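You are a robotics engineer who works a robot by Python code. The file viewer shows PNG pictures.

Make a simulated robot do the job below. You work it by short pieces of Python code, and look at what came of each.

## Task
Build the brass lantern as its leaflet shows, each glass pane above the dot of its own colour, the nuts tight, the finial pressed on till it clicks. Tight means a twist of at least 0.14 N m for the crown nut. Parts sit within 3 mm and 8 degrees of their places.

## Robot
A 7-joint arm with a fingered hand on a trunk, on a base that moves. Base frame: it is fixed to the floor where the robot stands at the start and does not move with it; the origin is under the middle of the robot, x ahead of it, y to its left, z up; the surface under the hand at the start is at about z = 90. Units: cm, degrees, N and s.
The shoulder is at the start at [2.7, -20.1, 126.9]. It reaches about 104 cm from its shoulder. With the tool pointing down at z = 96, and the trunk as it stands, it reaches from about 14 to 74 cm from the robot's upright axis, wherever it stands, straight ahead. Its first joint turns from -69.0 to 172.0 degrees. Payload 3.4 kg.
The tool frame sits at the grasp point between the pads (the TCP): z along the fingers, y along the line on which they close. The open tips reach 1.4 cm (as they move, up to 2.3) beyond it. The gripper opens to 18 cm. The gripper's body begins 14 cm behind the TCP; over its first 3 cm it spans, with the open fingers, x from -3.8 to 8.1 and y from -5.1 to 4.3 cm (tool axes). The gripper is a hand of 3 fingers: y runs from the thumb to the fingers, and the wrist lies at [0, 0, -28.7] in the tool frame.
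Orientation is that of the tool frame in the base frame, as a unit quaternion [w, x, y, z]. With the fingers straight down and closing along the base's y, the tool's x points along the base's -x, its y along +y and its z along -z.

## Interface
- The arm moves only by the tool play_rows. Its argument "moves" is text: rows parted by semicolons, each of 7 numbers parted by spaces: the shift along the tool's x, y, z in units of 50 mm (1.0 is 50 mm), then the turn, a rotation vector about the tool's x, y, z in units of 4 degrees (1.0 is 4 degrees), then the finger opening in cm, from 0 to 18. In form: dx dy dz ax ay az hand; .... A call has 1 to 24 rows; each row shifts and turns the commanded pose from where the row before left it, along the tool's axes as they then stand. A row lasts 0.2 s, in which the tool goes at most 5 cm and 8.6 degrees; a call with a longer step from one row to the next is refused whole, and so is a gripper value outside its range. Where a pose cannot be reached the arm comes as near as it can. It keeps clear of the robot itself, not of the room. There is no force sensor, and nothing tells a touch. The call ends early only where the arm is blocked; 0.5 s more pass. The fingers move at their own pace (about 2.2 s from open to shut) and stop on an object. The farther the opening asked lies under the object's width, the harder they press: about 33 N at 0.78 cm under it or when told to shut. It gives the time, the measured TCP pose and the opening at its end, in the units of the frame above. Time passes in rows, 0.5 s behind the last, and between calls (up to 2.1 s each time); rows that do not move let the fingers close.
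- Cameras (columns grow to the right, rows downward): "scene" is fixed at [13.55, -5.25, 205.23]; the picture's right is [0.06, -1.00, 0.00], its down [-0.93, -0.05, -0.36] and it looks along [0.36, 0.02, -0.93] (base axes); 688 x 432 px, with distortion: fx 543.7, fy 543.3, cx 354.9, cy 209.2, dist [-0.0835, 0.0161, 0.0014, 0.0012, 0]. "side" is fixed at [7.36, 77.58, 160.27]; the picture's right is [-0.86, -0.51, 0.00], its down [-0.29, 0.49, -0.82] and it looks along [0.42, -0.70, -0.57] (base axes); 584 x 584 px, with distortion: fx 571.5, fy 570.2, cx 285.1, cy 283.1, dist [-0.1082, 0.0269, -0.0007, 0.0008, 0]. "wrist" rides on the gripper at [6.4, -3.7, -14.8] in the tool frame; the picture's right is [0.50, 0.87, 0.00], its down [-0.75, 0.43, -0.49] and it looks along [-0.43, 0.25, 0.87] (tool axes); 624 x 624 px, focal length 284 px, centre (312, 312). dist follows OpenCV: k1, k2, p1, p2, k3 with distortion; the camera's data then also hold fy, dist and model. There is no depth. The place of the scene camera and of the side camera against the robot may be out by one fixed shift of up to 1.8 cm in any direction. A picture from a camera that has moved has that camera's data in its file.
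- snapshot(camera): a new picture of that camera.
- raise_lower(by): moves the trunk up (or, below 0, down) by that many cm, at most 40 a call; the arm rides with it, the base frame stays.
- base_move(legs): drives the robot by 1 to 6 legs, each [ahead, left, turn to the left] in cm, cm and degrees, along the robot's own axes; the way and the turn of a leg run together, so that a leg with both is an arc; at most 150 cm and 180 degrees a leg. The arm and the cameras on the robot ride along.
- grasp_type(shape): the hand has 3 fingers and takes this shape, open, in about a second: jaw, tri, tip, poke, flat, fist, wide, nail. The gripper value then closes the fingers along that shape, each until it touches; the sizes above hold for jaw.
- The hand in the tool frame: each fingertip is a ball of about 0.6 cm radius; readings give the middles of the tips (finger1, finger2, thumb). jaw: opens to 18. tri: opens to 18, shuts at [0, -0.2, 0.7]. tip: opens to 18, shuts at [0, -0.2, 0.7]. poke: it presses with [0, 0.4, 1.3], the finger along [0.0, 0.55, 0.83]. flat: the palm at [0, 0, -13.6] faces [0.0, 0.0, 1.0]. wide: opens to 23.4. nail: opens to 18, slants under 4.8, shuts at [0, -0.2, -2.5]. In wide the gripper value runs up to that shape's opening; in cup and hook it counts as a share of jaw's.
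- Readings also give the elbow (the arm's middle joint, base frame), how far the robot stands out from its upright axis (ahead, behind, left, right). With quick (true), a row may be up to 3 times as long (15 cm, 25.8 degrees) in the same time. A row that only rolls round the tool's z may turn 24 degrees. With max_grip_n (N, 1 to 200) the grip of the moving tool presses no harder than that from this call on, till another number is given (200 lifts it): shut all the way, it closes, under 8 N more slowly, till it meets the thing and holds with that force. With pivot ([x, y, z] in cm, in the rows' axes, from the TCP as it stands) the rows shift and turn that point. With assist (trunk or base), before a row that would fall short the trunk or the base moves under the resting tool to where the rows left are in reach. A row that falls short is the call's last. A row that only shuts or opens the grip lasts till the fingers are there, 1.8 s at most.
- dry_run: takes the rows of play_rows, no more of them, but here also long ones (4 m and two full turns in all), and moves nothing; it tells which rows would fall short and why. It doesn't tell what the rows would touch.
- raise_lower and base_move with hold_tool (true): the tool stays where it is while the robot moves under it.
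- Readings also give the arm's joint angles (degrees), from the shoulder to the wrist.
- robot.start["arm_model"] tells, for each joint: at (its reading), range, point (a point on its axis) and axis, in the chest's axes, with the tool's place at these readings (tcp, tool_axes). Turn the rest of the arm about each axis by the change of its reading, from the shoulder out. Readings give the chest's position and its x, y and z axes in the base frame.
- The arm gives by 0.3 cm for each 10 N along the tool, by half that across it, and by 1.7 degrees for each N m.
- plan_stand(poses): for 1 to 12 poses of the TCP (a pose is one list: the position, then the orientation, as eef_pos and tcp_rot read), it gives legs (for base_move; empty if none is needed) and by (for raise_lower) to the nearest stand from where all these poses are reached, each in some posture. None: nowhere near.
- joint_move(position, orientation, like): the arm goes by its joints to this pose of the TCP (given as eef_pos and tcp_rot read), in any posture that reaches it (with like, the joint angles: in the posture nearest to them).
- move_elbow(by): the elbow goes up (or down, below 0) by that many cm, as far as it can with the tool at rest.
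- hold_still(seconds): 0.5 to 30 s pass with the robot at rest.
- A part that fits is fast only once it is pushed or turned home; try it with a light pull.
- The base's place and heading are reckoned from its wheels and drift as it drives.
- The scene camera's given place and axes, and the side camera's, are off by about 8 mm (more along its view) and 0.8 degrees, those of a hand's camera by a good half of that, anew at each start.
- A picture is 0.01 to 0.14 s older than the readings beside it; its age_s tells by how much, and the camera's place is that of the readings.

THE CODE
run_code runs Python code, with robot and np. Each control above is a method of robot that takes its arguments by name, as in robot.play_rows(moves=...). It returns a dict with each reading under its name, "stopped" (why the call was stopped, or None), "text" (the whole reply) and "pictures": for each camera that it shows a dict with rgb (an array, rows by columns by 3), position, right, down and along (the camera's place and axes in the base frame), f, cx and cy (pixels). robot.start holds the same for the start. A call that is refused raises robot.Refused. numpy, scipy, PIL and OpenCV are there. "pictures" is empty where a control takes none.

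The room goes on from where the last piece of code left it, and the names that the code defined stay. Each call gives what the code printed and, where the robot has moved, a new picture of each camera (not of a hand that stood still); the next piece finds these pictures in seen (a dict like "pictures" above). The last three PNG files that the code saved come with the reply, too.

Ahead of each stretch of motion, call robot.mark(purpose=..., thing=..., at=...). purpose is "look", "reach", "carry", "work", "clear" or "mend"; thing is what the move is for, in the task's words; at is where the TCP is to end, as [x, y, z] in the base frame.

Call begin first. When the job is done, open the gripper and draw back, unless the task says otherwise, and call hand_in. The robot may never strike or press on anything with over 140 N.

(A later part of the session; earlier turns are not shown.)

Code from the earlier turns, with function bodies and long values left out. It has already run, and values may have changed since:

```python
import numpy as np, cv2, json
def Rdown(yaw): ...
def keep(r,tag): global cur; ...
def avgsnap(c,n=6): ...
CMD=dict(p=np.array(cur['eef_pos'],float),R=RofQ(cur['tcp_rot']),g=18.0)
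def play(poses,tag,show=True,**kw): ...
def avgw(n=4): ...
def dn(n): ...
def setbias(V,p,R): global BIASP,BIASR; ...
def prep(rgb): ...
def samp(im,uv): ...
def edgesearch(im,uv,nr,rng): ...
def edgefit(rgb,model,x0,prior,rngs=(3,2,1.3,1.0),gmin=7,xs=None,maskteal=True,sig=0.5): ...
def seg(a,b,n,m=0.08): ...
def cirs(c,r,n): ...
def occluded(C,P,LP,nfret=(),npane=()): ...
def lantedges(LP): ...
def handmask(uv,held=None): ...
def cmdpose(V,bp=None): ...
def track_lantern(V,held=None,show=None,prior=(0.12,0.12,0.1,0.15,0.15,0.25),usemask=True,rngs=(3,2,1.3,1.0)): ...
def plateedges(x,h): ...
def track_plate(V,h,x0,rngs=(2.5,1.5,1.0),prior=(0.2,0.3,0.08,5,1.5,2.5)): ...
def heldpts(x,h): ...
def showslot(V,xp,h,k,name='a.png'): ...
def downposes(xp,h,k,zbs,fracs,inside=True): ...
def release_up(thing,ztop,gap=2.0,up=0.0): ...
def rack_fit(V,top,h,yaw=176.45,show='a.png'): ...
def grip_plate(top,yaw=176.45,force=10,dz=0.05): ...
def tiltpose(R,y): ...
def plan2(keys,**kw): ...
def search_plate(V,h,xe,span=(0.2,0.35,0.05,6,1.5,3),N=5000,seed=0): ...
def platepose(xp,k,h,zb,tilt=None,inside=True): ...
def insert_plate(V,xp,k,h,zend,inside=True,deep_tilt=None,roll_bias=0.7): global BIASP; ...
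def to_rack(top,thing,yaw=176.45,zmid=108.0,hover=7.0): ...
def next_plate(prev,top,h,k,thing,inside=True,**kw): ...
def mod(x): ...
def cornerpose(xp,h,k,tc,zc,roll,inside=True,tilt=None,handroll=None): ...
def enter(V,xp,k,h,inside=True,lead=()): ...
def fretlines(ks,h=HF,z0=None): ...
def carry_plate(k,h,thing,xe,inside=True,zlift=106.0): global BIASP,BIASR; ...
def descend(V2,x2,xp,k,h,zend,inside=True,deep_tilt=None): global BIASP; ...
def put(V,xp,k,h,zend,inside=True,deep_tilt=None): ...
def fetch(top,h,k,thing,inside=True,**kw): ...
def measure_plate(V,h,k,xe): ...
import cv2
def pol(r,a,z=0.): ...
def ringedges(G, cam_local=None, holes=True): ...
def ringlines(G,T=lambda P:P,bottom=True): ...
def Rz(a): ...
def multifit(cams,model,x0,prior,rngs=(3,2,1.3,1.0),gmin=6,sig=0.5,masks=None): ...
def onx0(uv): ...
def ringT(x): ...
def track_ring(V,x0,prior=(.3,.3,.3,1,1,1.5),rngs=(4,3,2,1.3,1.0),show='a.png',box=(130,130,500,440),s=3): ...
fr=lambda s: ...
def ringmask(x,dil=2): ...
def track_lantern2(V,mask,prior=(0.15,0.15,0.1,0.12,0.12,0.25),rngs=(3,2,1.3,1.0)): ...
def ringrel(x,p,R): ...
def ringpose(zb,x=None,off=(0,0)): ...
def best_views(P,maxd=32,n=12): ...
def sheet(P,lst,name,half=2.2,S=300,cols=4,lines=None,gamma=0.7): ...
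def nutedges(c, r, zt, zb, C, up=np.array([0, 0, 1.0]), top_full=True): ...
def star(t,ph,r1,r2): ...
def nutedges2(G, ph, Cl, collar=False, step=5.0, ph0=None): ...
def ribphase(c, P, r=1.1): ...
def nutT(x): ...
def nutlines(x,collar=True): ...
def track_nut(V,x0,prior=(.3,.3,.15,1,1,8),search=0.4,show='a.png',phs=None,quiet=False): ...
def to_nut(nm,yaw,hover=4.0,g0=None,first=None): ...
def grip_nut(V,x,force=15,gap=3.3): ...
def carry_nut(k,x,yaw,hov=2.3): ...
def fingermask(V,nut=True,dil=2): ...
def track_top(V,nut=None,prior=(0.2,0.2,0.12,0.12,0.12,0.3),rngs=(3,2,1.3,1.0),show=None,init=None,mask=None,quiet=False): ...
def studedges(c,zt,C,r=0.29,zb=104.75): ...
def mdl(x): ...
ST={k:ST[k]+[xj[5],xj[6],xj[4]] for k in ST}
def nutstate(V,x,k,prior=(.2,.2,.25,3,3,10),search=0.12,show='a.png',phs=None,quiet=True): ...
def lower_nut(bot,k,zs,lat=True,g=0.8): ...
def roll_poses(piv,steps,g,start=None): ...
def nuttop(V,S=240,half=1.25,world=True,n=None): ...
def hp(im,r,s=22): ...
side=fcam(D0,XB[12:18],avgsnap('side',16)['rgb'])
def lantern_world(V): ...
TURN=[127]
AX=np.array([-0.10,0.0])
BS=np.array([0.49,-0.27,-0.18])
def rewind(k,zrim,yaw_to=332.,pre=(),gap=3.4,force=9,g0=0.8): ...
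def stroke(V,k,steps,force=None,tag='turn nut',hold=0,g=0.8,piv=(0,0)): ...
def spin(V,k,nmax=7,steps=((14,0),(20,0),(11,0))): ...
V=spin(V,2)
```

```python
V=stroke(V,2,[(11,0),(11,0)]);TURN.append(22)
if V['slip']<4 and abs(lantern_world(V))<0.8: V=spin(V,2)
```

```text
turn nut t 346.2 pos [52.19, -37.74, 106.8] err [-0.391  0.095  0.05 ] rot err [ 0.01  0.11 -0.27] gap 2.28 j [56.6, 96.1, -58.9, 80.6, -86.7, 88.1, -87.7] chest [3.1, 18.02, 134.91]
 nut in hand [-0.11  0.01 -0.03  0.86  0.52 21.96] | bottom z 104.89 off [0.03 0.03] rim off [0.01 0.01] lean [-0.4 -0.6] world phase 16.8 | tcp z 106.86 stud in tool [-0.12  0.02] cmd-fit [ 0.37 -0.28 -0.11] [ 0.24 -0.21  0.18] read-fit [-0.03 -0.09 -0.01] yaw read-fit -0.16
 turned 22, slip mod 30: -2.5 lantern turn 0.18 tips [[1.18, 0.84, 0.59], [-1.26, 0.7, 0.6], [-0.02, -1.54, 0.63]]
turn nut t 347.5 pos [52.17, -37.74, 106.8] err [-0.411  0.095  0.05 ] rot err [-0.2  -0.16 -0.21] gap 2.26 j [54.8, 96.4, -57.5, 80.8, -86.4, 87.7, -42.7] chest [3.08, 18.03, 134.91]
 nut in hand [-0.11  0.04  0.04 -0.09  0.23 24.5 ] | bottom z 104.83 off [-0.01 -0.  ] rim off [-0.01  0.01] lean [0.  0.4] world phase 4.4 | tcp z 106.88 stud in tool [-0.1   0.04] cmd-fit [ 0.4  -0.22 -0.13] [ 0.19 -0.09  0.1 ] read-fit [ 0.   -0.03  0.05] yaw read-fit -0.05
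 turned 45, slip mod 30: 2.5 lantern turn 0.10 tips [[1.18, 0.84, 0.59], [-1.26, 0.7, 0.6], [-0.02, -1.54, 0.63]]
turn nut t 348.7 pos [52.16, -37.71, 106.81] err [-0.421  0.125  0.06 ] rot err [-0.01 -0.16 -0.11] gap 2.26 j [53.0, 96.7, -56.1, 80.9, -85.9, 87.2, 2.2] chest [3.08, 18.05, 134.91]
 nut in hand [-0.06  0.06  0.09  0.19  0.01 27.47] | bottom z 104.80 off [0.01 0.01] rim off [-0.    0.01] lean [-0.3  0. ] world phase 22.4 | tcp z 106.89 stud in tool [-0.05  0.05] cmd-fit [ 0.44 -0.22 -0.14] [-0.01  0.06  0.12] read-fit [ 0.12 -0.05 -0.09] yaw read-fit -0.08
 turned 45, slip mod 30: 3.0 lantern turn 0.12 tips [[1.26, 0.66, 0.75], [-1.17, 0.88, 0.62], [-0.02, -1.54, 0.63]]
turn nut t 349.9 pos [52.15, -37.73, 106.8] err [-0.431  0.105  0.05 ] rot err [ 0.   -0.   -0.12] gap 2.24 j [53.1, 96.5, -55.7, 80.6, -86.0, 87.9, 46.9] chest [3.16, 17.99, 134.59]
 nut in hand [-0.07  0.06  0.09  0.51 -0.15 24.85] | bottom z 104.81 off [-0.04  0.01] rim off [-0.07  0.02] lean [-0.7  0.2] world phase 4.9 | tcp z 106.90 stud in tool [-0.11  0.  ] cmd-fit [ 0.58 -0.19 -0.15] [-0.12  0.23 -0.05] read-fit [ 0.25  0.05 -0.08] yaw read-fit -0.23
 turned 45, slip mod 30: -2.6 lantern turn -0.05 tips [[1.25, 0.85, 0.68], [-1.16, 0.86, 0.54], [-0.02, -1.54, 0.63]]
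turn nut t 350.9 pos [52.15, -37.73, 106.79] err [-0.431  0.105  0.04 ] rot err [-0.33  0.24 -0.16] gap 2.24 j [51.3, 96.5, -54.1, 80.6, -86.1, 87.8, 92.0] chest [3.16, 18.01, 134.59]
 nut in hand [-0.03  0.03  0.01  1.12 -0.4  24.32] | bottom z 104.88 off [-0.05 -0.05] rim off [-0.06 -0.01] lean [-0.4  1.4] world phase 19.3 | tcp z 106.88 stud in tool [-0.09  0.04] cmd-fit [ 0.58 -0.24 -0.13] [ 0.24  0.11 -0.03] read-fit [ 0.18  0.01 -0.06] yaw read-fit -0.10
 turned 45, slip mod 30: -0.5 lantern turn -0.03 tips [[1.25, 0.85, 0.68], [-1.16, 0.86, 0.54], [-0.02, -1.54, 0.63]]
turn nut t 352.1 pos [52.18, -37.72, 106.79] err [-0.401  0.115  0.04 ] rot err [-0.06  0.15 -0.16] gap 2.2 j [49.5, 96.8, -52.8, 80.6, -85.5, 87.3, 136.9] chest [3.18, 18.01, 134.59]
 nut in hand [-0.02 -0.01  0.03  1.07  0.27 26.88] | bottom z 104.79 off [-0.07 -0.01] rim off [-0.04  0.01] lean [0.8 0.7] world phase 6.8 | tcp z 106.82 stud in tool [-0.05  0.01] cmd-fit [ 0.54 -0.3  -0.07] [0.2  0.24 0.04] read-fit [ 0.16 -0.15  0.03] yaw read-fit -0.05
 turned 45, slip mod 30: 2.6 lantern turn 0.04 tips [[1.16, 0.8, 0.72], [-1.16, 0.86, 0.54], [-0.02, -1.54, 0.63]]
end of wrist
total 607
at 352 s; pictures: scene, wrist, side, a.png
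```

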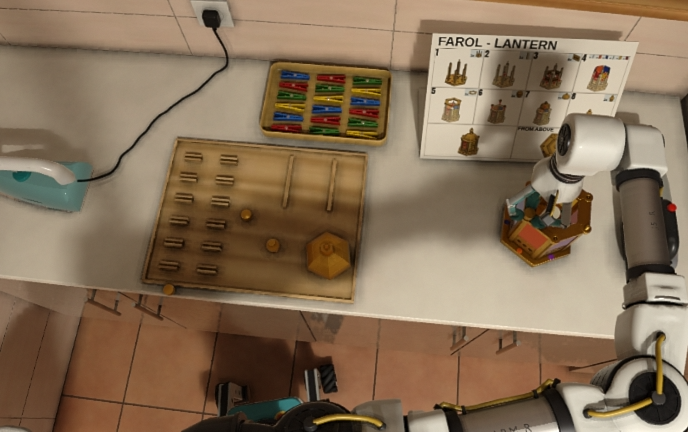

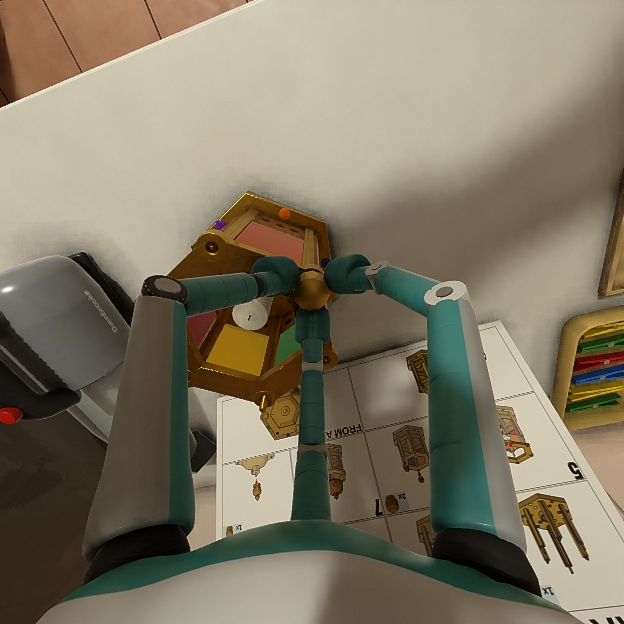

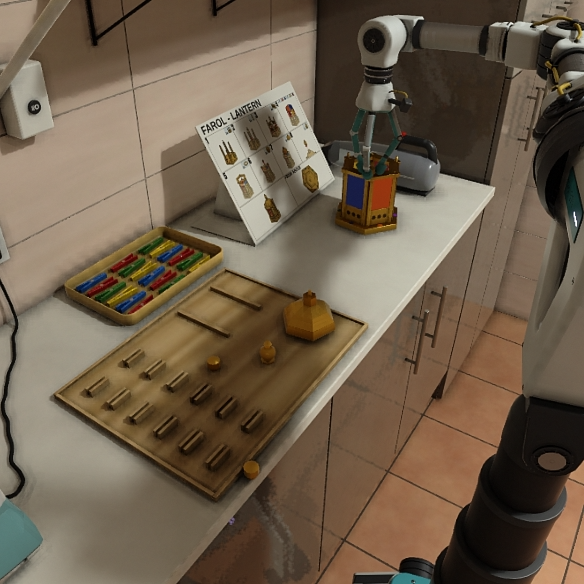

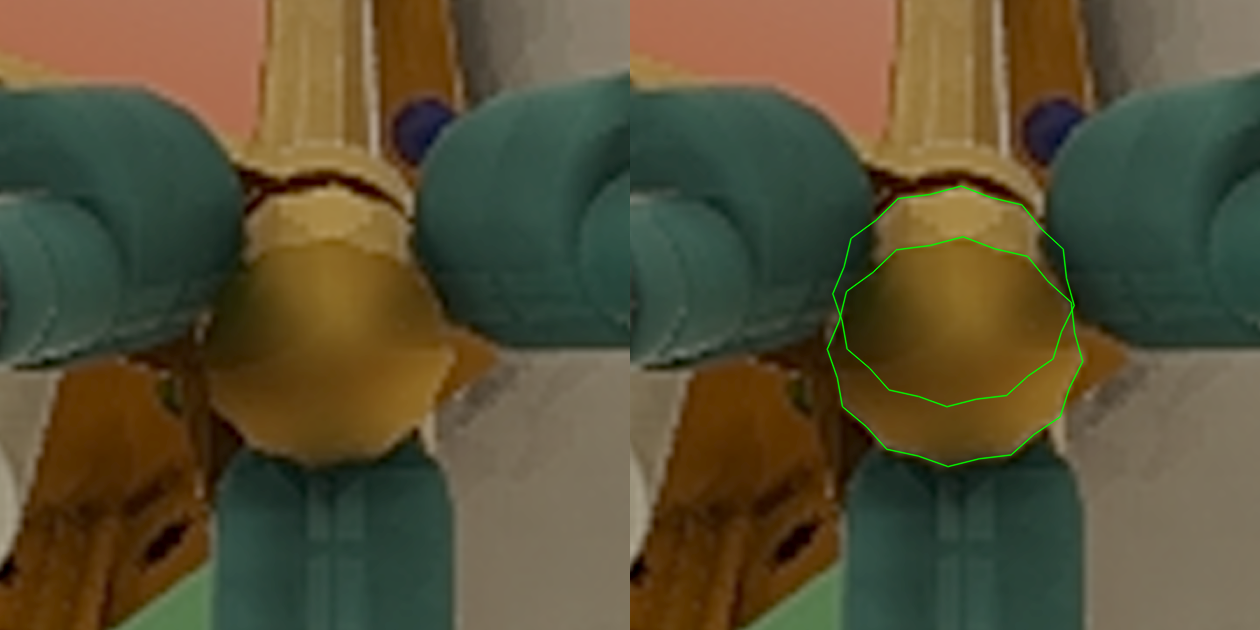

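```python
ph0=(V['nut'][5]+CMD['yaw'])%30
V=rewind(2,106.8,pre=[(13,0),(13,0)]);TURN.append(26)
print('expected phase %.1f'%((ph0-26)%30),'lantern',lantern_world(V))
V=stroke(V,2,[(11,0),(11,0)]);TURN.append(22)
```

```text
regrip t 357.9 pos [52.37, -37.56, 106.82] err [-0.211  0.275  0.15 ] rot err [-0.1  -0.06 -0.25] gap 2.24 j [52.7, 96.5, -56.0, 80.7, -86.0, 87.2, -154.8] chest [3.2, 17.96, 134.9]
 nut in hand [-0.03 -0.07 -0.14  0.41  0.48 10.09] | bottom z 104.87 off [-0.02  0.07] rim off [-0.02  0.06] lean [ 0.1 -0.3] world phase 11.8 | tcp z 106.73 stud in tool [-0.06 -0.03] cmd-fit [ 0.43 -0.32 -0.06] [0.33 0.05 0.26] read-fit [ 0.05 -0.23 -0.03] yaw read-fit 0.04
[[1.32, 0.75, 0.59], [-1.14, 0.71, 0.54], [-0.02, -1.54, 0.63]]
expected phase 10.9 lantern 0.26404609960809466
turn nut t 358.9 pos [52.37, -37.53, 106.83] err [-0.211  0.305  0.16 ] rot err [-0.08  0.22 -0.12] gap 2.21 j [54.7, 96.2, -57.1, 80.6, -86.5, 88.2, -132.8] chest [3.11, 17.91, 134.72]
 nut in hand [-0.09 -0.02 -0.07  0.33  0.7   9.28] | bottom z 104.79 off [-0.02  0.03] rim off [-0.02  0.02] lean [-0.1 -0.4] world phase 19.1 | tcp z 106.73 stud in tool [-0.08  0.01] cmd-fit [ 0.43 -0.33 -0.06] [ 0.32 -0.24  0.2 ] read-fit [-0.04 -0.07 -0.05] yaw read-fit 0.01
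 turned 22, slip mod 30: -0.8 lantern turn 0.20 tips [[1.32, 0.75, 0.59], [-1.35, 0.73, 0.6], [-0.02, -1.54, 0.63]]
at 359 s; pictures: scene, wrist, side, a.png
```

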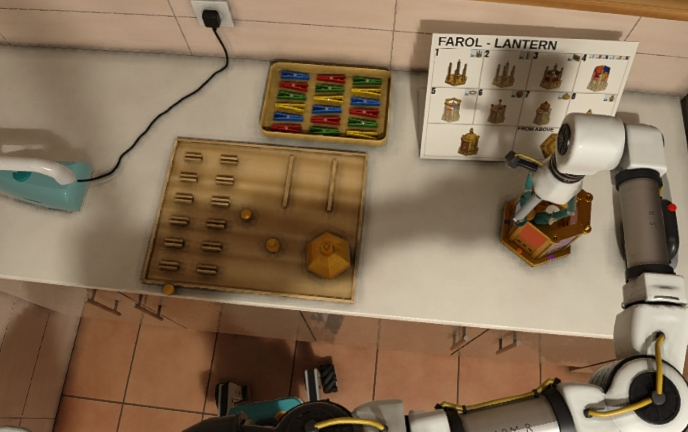

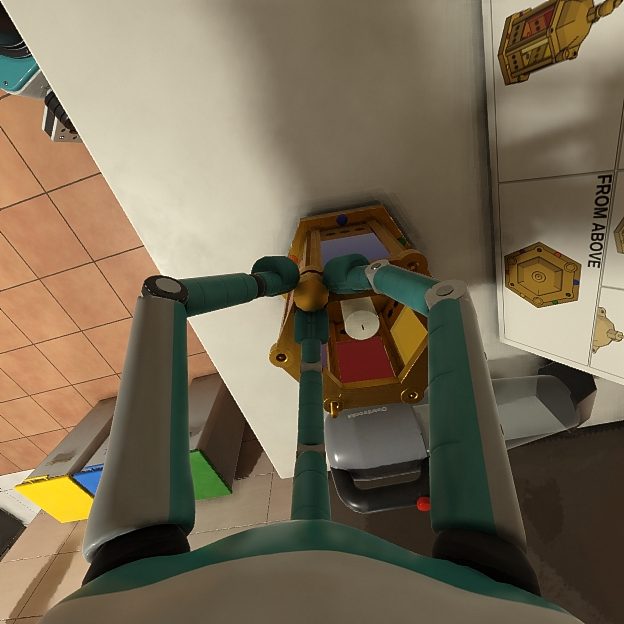

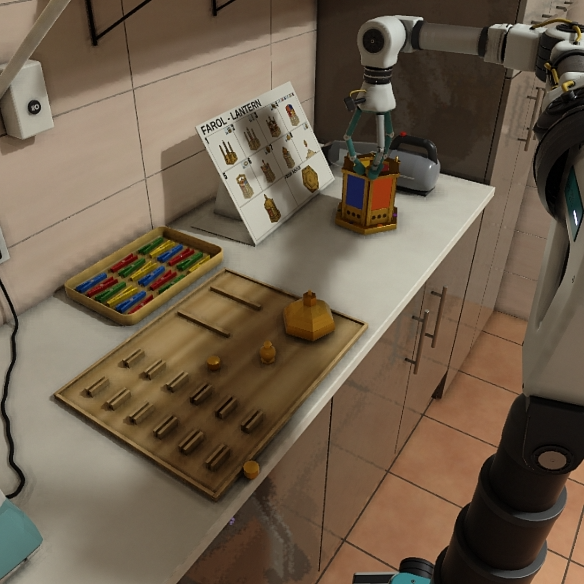

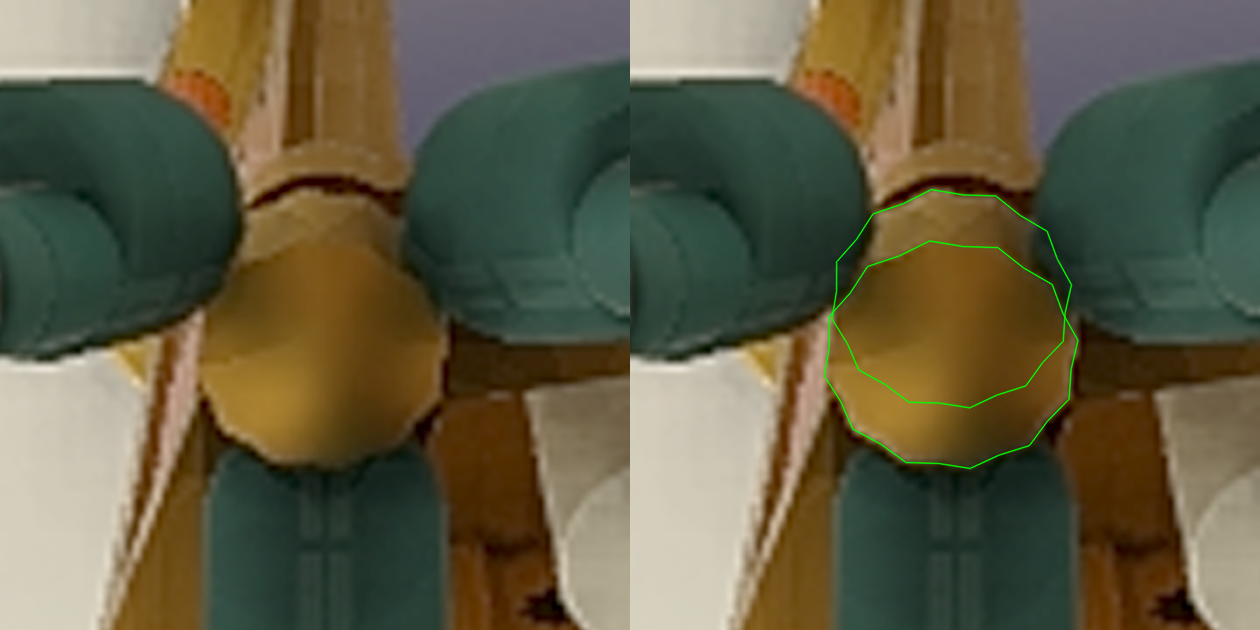

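```python
V=spin(V,2)
```

```text
turn nut t 359.9 pos [52.37, -37.52, 106.87] err [-0.211  0.315  0.2  ] rot err [ 0.01  0.23 -0.27] gap 2.12 j [52.9, 96.3, -55.5, 80.6, -86.2, 88.0, -87.7] chest [3.11, 17.87, 134.72]
 nut in hand [-0.1   0.04 -0.01  0.46  0.71  8.99] | bottom z 104.80 off [0.03 0.02] rim off [0.02 0.01] lean [-0.4 -0.3] world phase 3.8 | tcp z 106.79 stud in tool [-0.12  0.05] cmd-fit [ 0.37 -0.31 -0.12] [ 0.13 -0.35  0.17] read-fit [-0.12 -0.14 -0.  ] yaw read-fit -0.05
 turned 45, slip mod 30: -0.3 lantern turn 0.17 tips [[1.22, 0.74, 0.73], [-1.27, 0.75, 0.75], [-0.02, -1.54, 0.63]]
turn nut t 361.0 pos [52.33, -37.51, 106.83] err [-0.251  0.325  0.16 ] rot err [ 0.35  0.21 -0.31] gap 2.28 j [51.1, 96.6, -54.2, 80.6, -85.6, 87.6, -42.8] chest [3.15, 17.79, 134.7]
 nut in hand [-0.08  0.06  0.07  0.8   0.38  9.74] | bottom z 104.72 off [-0.01  0.03] rim off [-0.03  0.02] lean [-0.6 -0.3] world phase 19.6 | tcp z 106.78 stud in tool [-0.04  0.05] cmd-fit [ 0.43 -0.27 -0.11] [-0.12 -0.28  0.1 ] read-fit [ 0.01  0.07 -0.09] yaw read-fit -0.24
 turned 45, slip mod 30: 0.7 lantern turn 0.10 tips [[1.28, 0.74, 0.61], [-1.29, 0.73, 0.66], [-0.02, -1.54, 0.63]]
turn nut t 362.1 pos [52.25, -37.58, 106.67] err [-0.331  0.255  0.   ] rot err [ 0.01  0.32 -0.11] gap 2.28 j [54.6, 96.3, -57.0, 80.8, -86.4, 88.3, 2.4] chest [3.12, 17.9, 134.6]
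 nut in hand [-0.03  0.04  0.06  0.82 -0.32  8.21] | bottom z 104.71 off [0.02 0.03] rim off [0.01 0.02] lean [-0.5 -0.3] world phase 3.1 | tcp z 106.77 stud in tool [-0.01  0.03] cmd-fit [ 0.45 -0.25 -0.1 ] [-0.06 -0.33  0.11] read-fit [ 0.03 -0.04 -0.01] yaw read-fit -0.19
 turned 45, slip mod 30: -1.5 lantern turn 0.11 tips [[1.28, 0.74, 0.61], [-1.26, 0.74, 0.6], [-0.02, -1.54, 0.63]]
turn nut t 363.2 pos [52.26, -37.57, 106.69] err [-0.321  0.265  0.02 ] rot err [ 0.47  0.05 -0.23] gap 2.22 j [52.8, 96.5, -55.6, 80.6, -85.8, 87.8, 47.0] chest [3.14, 17.96, 134.62]
 nut in hand [-0.04  0.01  0.09  1.3   0.21  9.52] | bottom z 104.72 off [-0.06  0.  ] rim off [-0.09  0.03] lean [-0.9  0.8] world phase 19.5 | tcp z 106.82 stud in tool [-0.09 -0.07] cmd-fit [ 0.6  -0.26 -0.15] [-0.3   0.19 -0.02] read-fit [ 0.23  0.01 -0.08] yaw read-fit -0.23
 turned 45, slip mod 30: 1.3 lantern turn -0.02 tips [[1.28, 0.74, 0.61], [-1.26, 0.74, 0.6], [-0.02, -1.54, 0.63]]
turn nut t 364.4 pos [52.17, -37.47, 106.73] err [-0.411  0.365  0.06 ] rot err [ 0.02  0.34 -0.16] gap 2.15 j [51.0, 96.5, -54.0, 80.5, -85.8, 87.8, 92.1] chest [3.17, 17.99, 134.62]
 nut in hand [ 0.02 -0.08  0.01  0.97 -0.55  9.36] | bottom z 104.77 off [-0.04 -0.04] rim off [-0.05 -0.01] lean [-0.5  0.9] world phase 4.2 | tcp z 106.78 stud in tool [-0.03 -0.07] cmd-fit [ 0.51 -0.34 -0.11] [-0.09  0.04  0.14] read-fit [ 0.2  -0.05 -0.08] yaw read-fit -0.07
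 turned 45, slip mod 30: -0.2 lantern turn 0.14 tips [[1.35, 0.52, 0.53], [-1.16, 0.58, 0.6], [-0.06, -1.58, 0.54]]
turn nut t 366.1 pos [52.19, -37.52, 106.76] err [-0.391  0.315  0.09 ] rot err [ 0.26  0.01 -0.05] gap 2.21 j [49.3, 96.8, -52.7, 80.6, -85.3, 87.2, 136.8] chest [3.18, 17.99, 134.62]
 nut in hand [-0.02 -0.09  0.06  1.08 -0.31  7.73] | bottom z 104.70 off [-0.06 -0.03] rim off [-0.05 -0.  ] lean [0.3 0.8] world phase 17.8 | tcp z 106.76 stud in tool [-0.05 -0.05] cmd-fit [ 0.48 -0.34 -0.09] [-0.1   0.28 -0.11] read-fit [ 0.2  -0.01  0.02] yaw read-fit -0.11
 turned 45, slip mod 30: -1.6 lantern turn -0.11 tips [[1.31, 0.55, 0.6], [-1.31, 0.63, 0.58], [-0.02, -1.61, 0.65]]
end of wrist
total 925
at 366 s; pictures: scene, wrist, side, a.png
```

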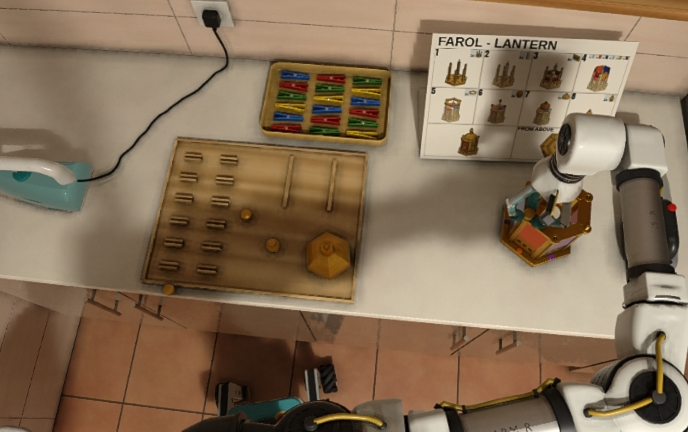

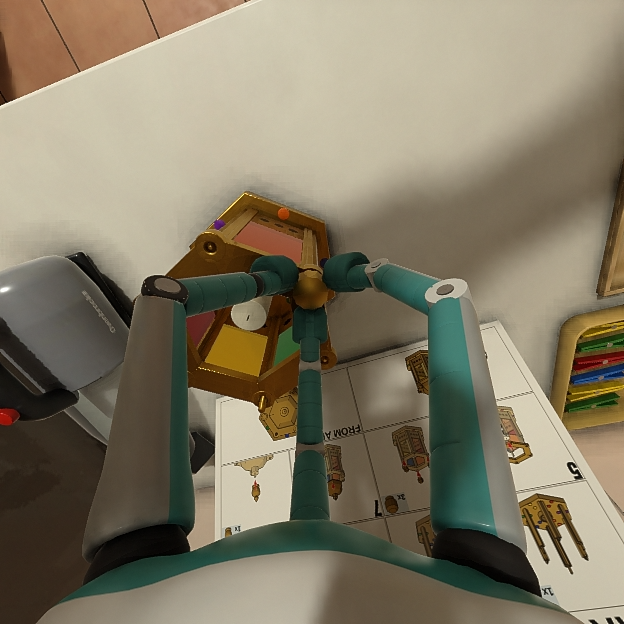

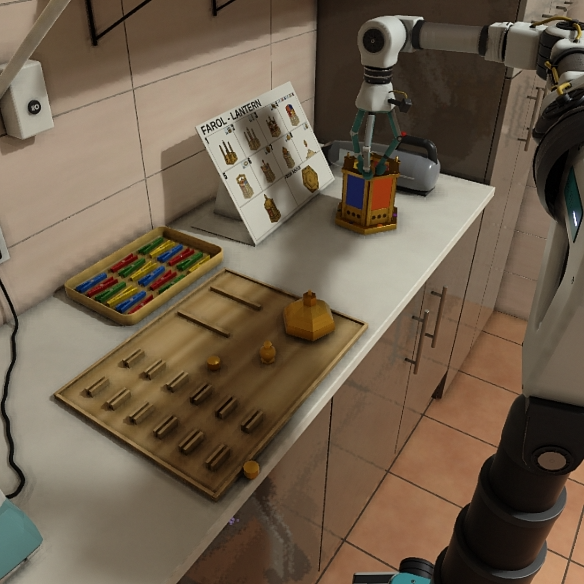

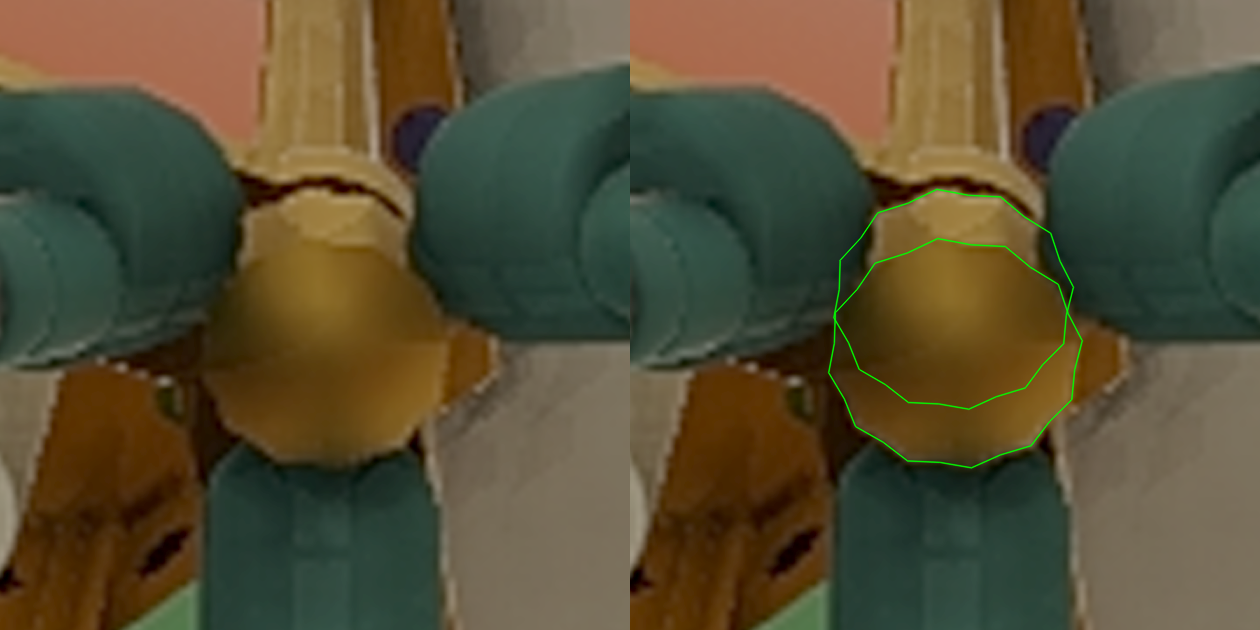

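```python
ph0=(V['nut'][5]+CMD['yaw'])%30
V=rewind(2,106.72,pre=[(13,0),(13,0)]);TURN.append(26)
print('expected phase %.1f'%((ph0-26)%30),'lantern',lantern_world(V))
V=spin(V,2)
```

```text
regrip t 372.5 pos [52.31, -37.55, 106.92] err [-0.271  0.285  0.33 ] rot err [-0.2  -0.12 -0.25] gap 2.14 j [49.2, 97.0, -52.2, 80.9, -85.5, 87.4, -154.7] chest [3.22, 18.03, 134.46]
 nut in hand [-0.08 -0.04  0.11  0.69  0.09 23.85] | bottom z 104.77 off [-0.03  0.04] rim off [-0.01  0.04] lean [ 0.5 -0.1] world phase 25.5 | tcp z 106.88 stud in tool [-0.11 -0.02] cmd-fit [ 0.42 -0.36 -0.29] [0.28 0.08 0.34] read-fit [ 0.11 -0.18  0.07] yaw read-fit 0.11
[[1.15, 0.72, 0.58], [-1.27, 0.74, 0.71], [-0.05, -1.63, 0.57]]
expected phase 21.7 lantern 0.3426416087676216
turn nut t 373.5 pos [52.27, -37.52, 106.69] err [-0.311  0.315  0.1  ] rot err [-0.16  0.32 -0.09] gap 2.12 j [47.5, 96.9, -50.7, 80.7, -85.4, 87.6, -109.9] chest [3.2, 18.0, 134.46]
 nut in hand [-0.09  0.05  0.11  0.48  0.44 29.44] | bottom z 104.69 off [0.01 0.01] rim off [0.01 0.  ] lean [-0.  -0.2] world phase 16.6 | tcp z 106.80 stud in tool [-0.1   0.05] cmd-fit [ 0.41 -0.35 -0.21] [ 0.4  -0.26 -0.13] read-fit [ 0.02 -0.03 -0.09] yaw read-fit -0.19
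 turned 45, slip mod 30: 5.6 lantern turn -0.14 tips [[1.15, 0.72, 0.58], [-1.23, 0.77, 0.68], [0.02, -1.41, 0.58]]
resistance
total 996
at 374 s; pictures: scene, wrist, side, a.png
```

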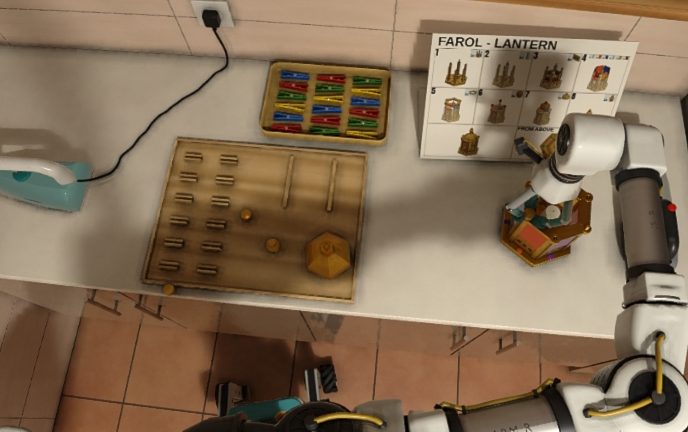

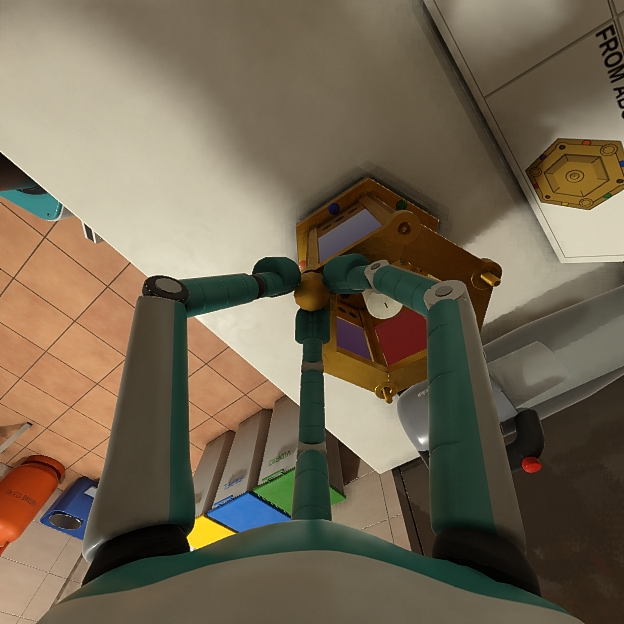

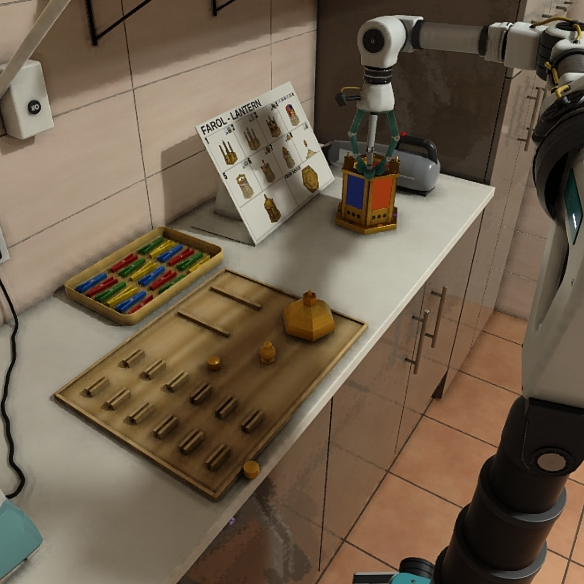

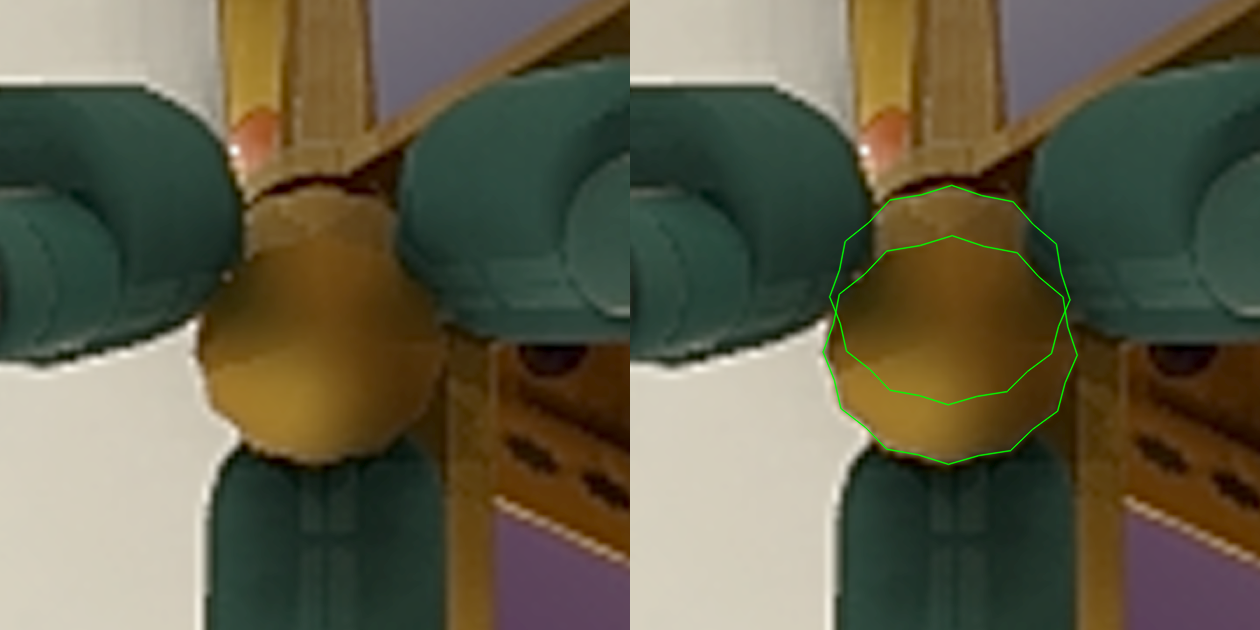

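```python
V=stroke(V,2,[(11,0),(11,0)]);TURN.append(22)
if V['slip']<4 and abs(lantern_world(V))<0.8: V=spin(V,2)
```

```text
turn nut t 374.7 pos [52.27, -37.52, 106.68] err [-0.311  0.315  0.09 ] rot err [-0.22  0.12 -0.27] gap 2.13 j [46.6, 97.1, -50.2, 80.9, -85.2, 87.2, -87.8] chest [3.18, 17.99, 134.46]
 nut in hand [-0.09  0.06  0.11  0.38  0.41 29.42] | bottom z 104.68 off [0.01 0.  ] rim off [0. 0.] lean [-0.2  0. ] world phase 24.3 | tcp z 106.79 stud in tool [-0.09  0.06] cmd-fit [ 0.39 -0.33 -0.2 ] [ 0.36 -0.2   0.12] read-fit [-0.1  -0.01  0.12] yaw read-fit -0.08
 turned 22, slip mod 30: -0.0 lantern turn 0.12 tips [[1.21, 0.83, 0.59], [-1.23, 0.77, 0.68], [0.02, -1.41, 0.58]]
turn nut t 375.9 pos [52.25, -37.56, 106.67] err [-0.331  0.275  0.08 ] rot err [-0.05 -0.1  -0.16] gap 2.13 j [44.9, 97.4, -49.0, 80.8, -84.6, 86.6, -42.9] chest [3.08, 17.99, 134.38]
 nut in hand [-0.07  0.02  0.1   0.3   0.13 28.33] | bottom z 104.70 off [0.01 0.  ] rim off [0.   0.01] lean [-0.3  0.1] world phase 8.2 | tcp z 106.81 stud in tool [-0.06  0.02] cmd-fit [ 0.43 -0.24 -0.22] [ 0.17 -0.06  0.16] read-fit [ 0.   -0.05 -0.04] yaw read-fit -0.07
 turned 45, slip mod 30: -1.1 lantern turn 0.16 tips [[1.21, 0.83, 0.59], [-1.32, 0.83, 0.68], [0.03, -1.48, 0.58]]
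turn nut t 377.1 pos [52.22, -37.53, 106.67] err [-0.361  0.305  0.08 ] rot err [ 0.25  0.23 -0.11] gap 2.05 j [50.9, 96.6, -54.2, 80.6, -85.5, 87.4, 1.9] chest [3.16, 17.92, 134.68]
 nut in hand [-0.06  0.01  0.19  0.75 -0.02 27.99] | bottom z 104.61 off [0.01 0.03] rim off [-0.01  0.02] lean [-0.5 -0.2] world phase 23.1 | tcp z 106.80 stud in tool [-0.04 -0.  ] cmd-fit [ 0.49 -0.23 -0.21] [-0.23 -0.27 -0.15] read-fit [-0.07  0.08  0.  ] yaw read-fit -0.18
 turned 45, slip mod 30: -0.3 lantern turn -0.15 tips [[1.21, 0.83, 0.59], [-1.17, 0.68, 0.73], [0.03, -1.48, 0.58]]
turn nut t 378.1 pos [52.23, -37.5, 106.68] err [-0.351  0.335  0.09 ] rot err [ 0.   -0.   -0.01] gap 2.17 j [49.0, 97.0, -52.8, 80.9, -85.2, 86.8, 46.9] chest [3.18, 17.95, 134.67]
 nut in hand [-0.06 -0.01  0.19  0.44 -0.04 30.89] | bottom z 104.64 off [-0.06  0.01] rim off [-0.08  0.02] lean [-0.6  0.2] world phase 11.1 | tcp z 106.83 stud in tool [-0.11 -0.07] cmd-fit [ 0.62 -0.25 -0.24] [-0.07  0.3  -0.26] read-fit [ 0.14  0.19 -0.09] yaw read-fit -0.21
 turned 45, slip mod 30: 2.9 lantern turn -0.25 tips [[1.38, 0.72, 0.61], [-1.2, 0.87, 0.63], [0.03, -1.48, 0.58]]
turn nut t 379.3 pos [52.18, -37.38, 106.79] err [-0.401  0.455  0.2  ] rot err [ 0.01  0.11 -0.39] gap 2.2 j [47.3, 97.0, -51.3, 80.7, -85.0, 86.8, 92.3] chest [3.19, 18.04, 134.76]
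 nut in hand [-0.07 -0.13  0.12  0.69 -0.14 47.89] | bottom z 104.70 off [-0.02 -0.01] rim off [-0.02  0.01] lean [-0.1  0.7] world phase 12.7 | tcp z 106.82 stud in tool [-0.09 -0.14] cmd-fit [ 0.57 -0.41 -0.23] [-0.02  0.06  0.2 ] read-fit [ 0.16 -0.04 -0.1 ] yaw read-fit -0.16
 turned 45, slip mod 30: 17.0 lantern turn 0.20 tips [[1.09, 0.86, 0.6], [-1.14, 0.89, 0.59], [-0.01, -1.64, 0.7]]
resistance
total 1198
at 379 s; pictures: scene, wrist, side, a.png
```

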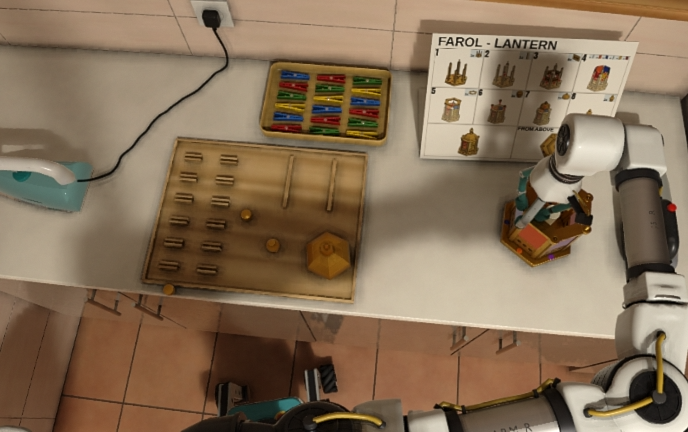

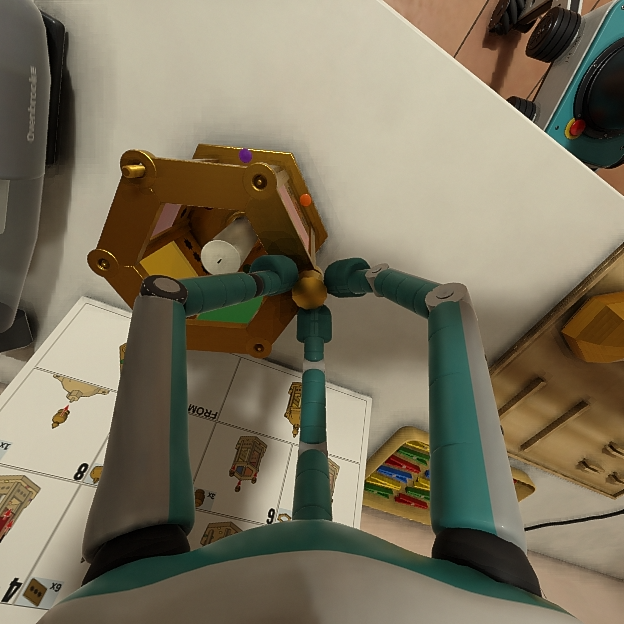

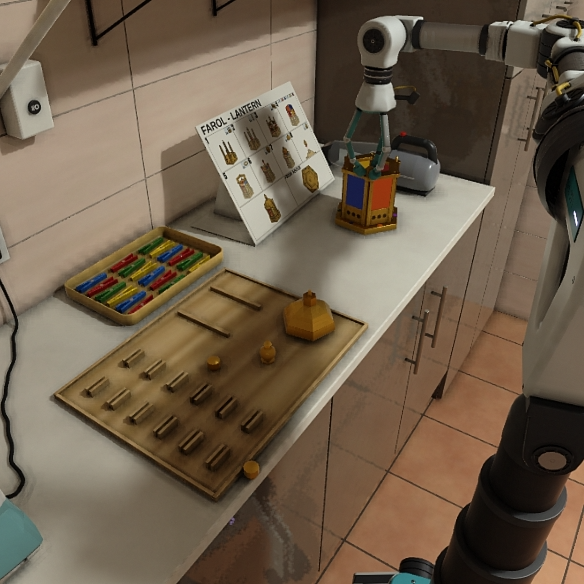

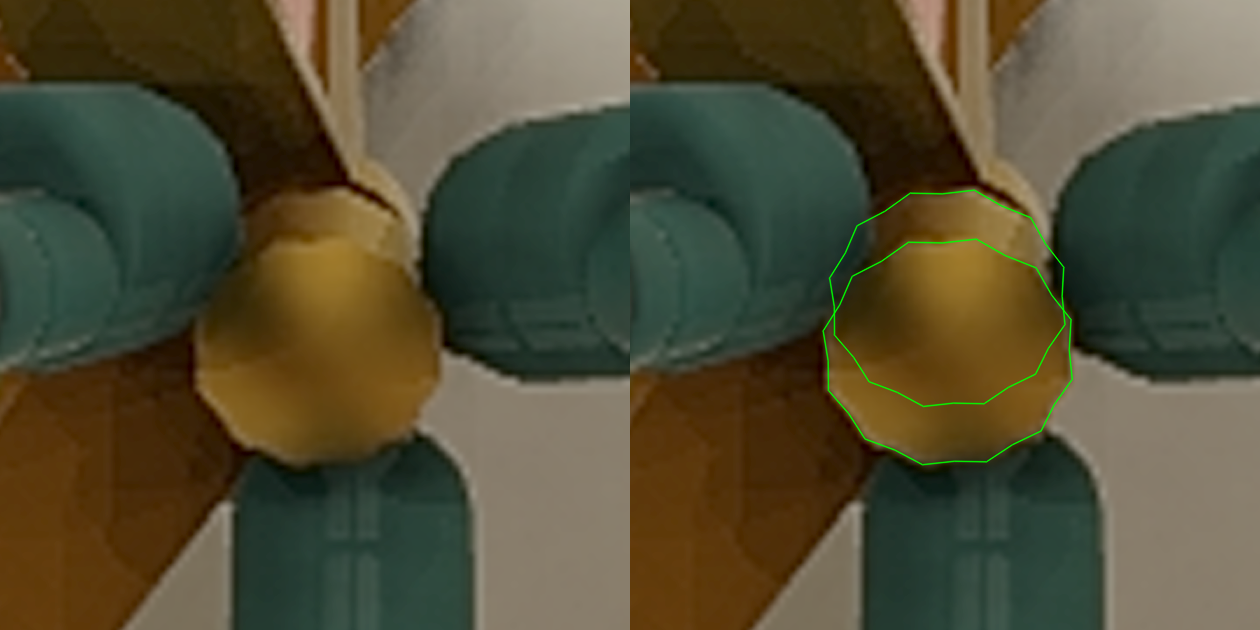

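```python
Vt0=V
V=stroke(V,2,[(4,0),(6,0),(6,0),(6,0)],force=18,hold=2);Vt1=V
```

```text
turn nut t 381.1 pos [52.25, -37.46, 106.62] err [-0.331  0.375  0.03 ] rot err [ 0.   -0.   -0.07] gap 2.23 j [46.3, 97.1, -50.7, 80.8, -84.8, 86.3, 113.9] chest [3.21, 18.24, 134.61]
 nut in hand [-0.08 -0.25  0.09  0.7   0.17 61.76] | bottom z 104.64 off [-0.01 -0.01] rim off [-0.    0.01] lean [0.3 0.6] world phase 5.1 | tcp z 106.74 stud in tool [-0.08 -0.26] cmd-fit [ 0.45 -0.54 -0.15] [ 0.08  0.2  -0.29] read-fit [ 0.08 -0.05 -0.04] yaw read-fit -0.22
 turned 22, slip mod 30: 13.9 lantern turn -0.29 tips [[1.24, 0.51, 0.52], [-0.8, 0.79, 0.62], [-0.01, -1.74, 0.6]]
at 381 s; pictures: scene, wrist, side, a.png
```

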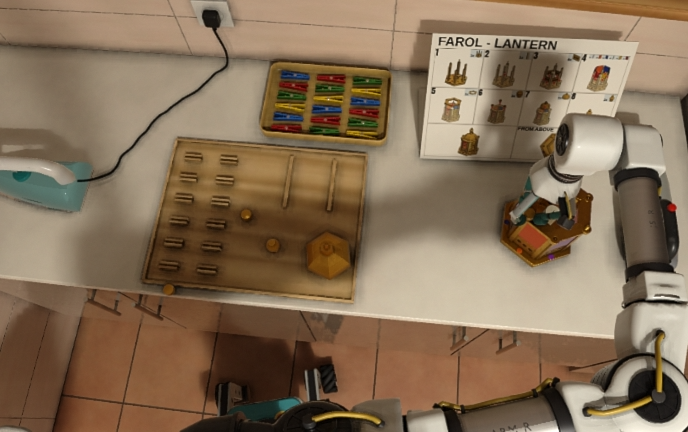

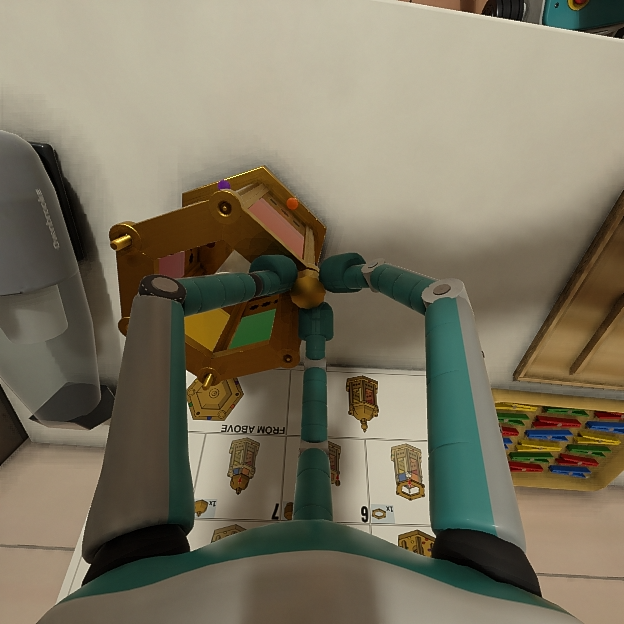

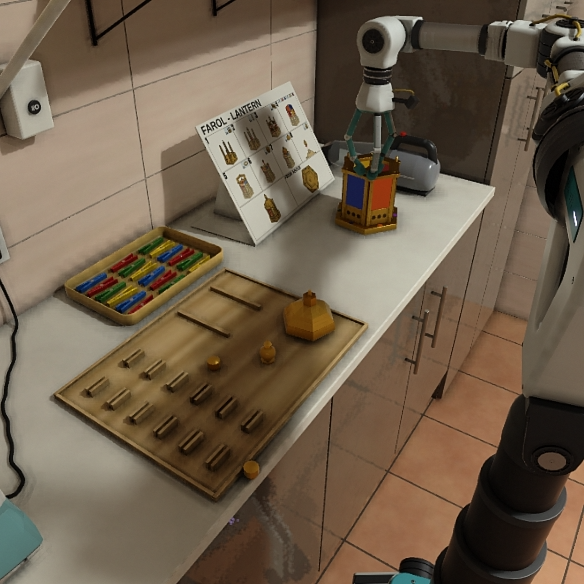

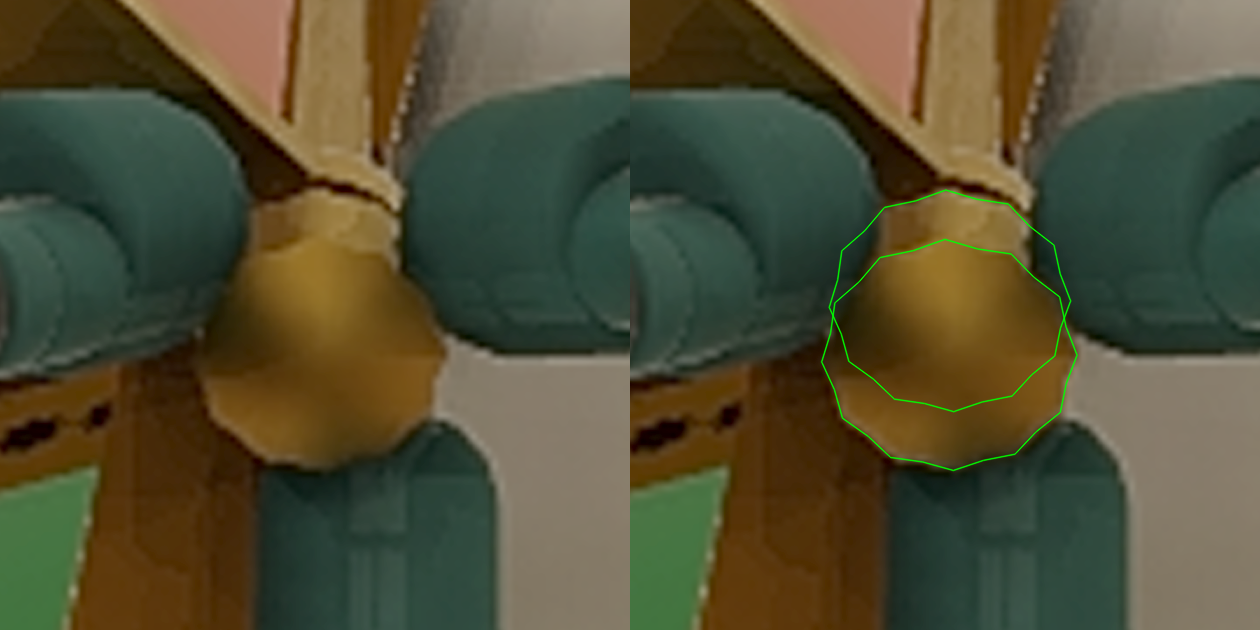

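```python
V=stroke(V,2,[(4,0),(5,0),(5,0)],force=28,hold=1);Vt2=V
print(cur['chest position'],cur['eef_pos'])
def scene_shift(a,b,box):
    x0,y0,x1,y1=box;A=cv2.cvtColor(a,cv2.COLOR_RGB2GRAY)[y0:y1,x0:x1].astype(np.float32);B=cv2.cvtColor(b,cv2.COLOR_RGB2GRAY)[y0:y1,x0:x1].astype(np.float32)
    M=np.eye(2,3,dtype=np.float32);cc,M=cv2.findTransformECC(A,B,M,cv2.MOTION_TRANSLATION,(3,100,1e-6),None,1);return round(cc,3),M[:,2].round(2)
sideref=side['rgb'];sn=avgsnap('side')['rgb'];print(scene_shift(sideref,sn,(332,200,402,238)))
```

```text
turn nut t 382.4 pos [52.27, -37.5, 106.6] err [-0.311  0.335  0.01 ] rot err [-0.21  0.08  0.29] gap 2.24 j [45.8, 97.1, -50.2, 80.8, -84.8, 86.2, 127.7] chest [3.24, 18.23, 134.61]
 nut in hand [-0.11 -0.23  0.06  1.23  0.03 62.79] | bottom z 104.63 off [-0.03 -0.04] rim off [-0.01  0.  ] lean [0.6 1.1] world phase 22.2 | tcp z 106.69 stud in tool [-0.11 -0.22] cmd-fit [ 0.43 -0.51 -0.1 ] [ 0.2   0.24 -0.41] read-fit [ 0.15 -0.07  0.05] yaw read-fit -0.17
 turned 14, slip mod 30: 1.0 lantern turn -0.41 tips [[1.18, 0.46, 0.54], [-0.77, 0.85, 0.57], [-0.03, -1.61, 0.64]]
[3.24, 18.23, 134.61] [52.27, -37.5, 106.6]
side diff 0.8241197926440232
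(0.991, array([ 0.01, -0.15], dtype=float32))
at 382 s; pictures: scene, wrist, side, a.png
```

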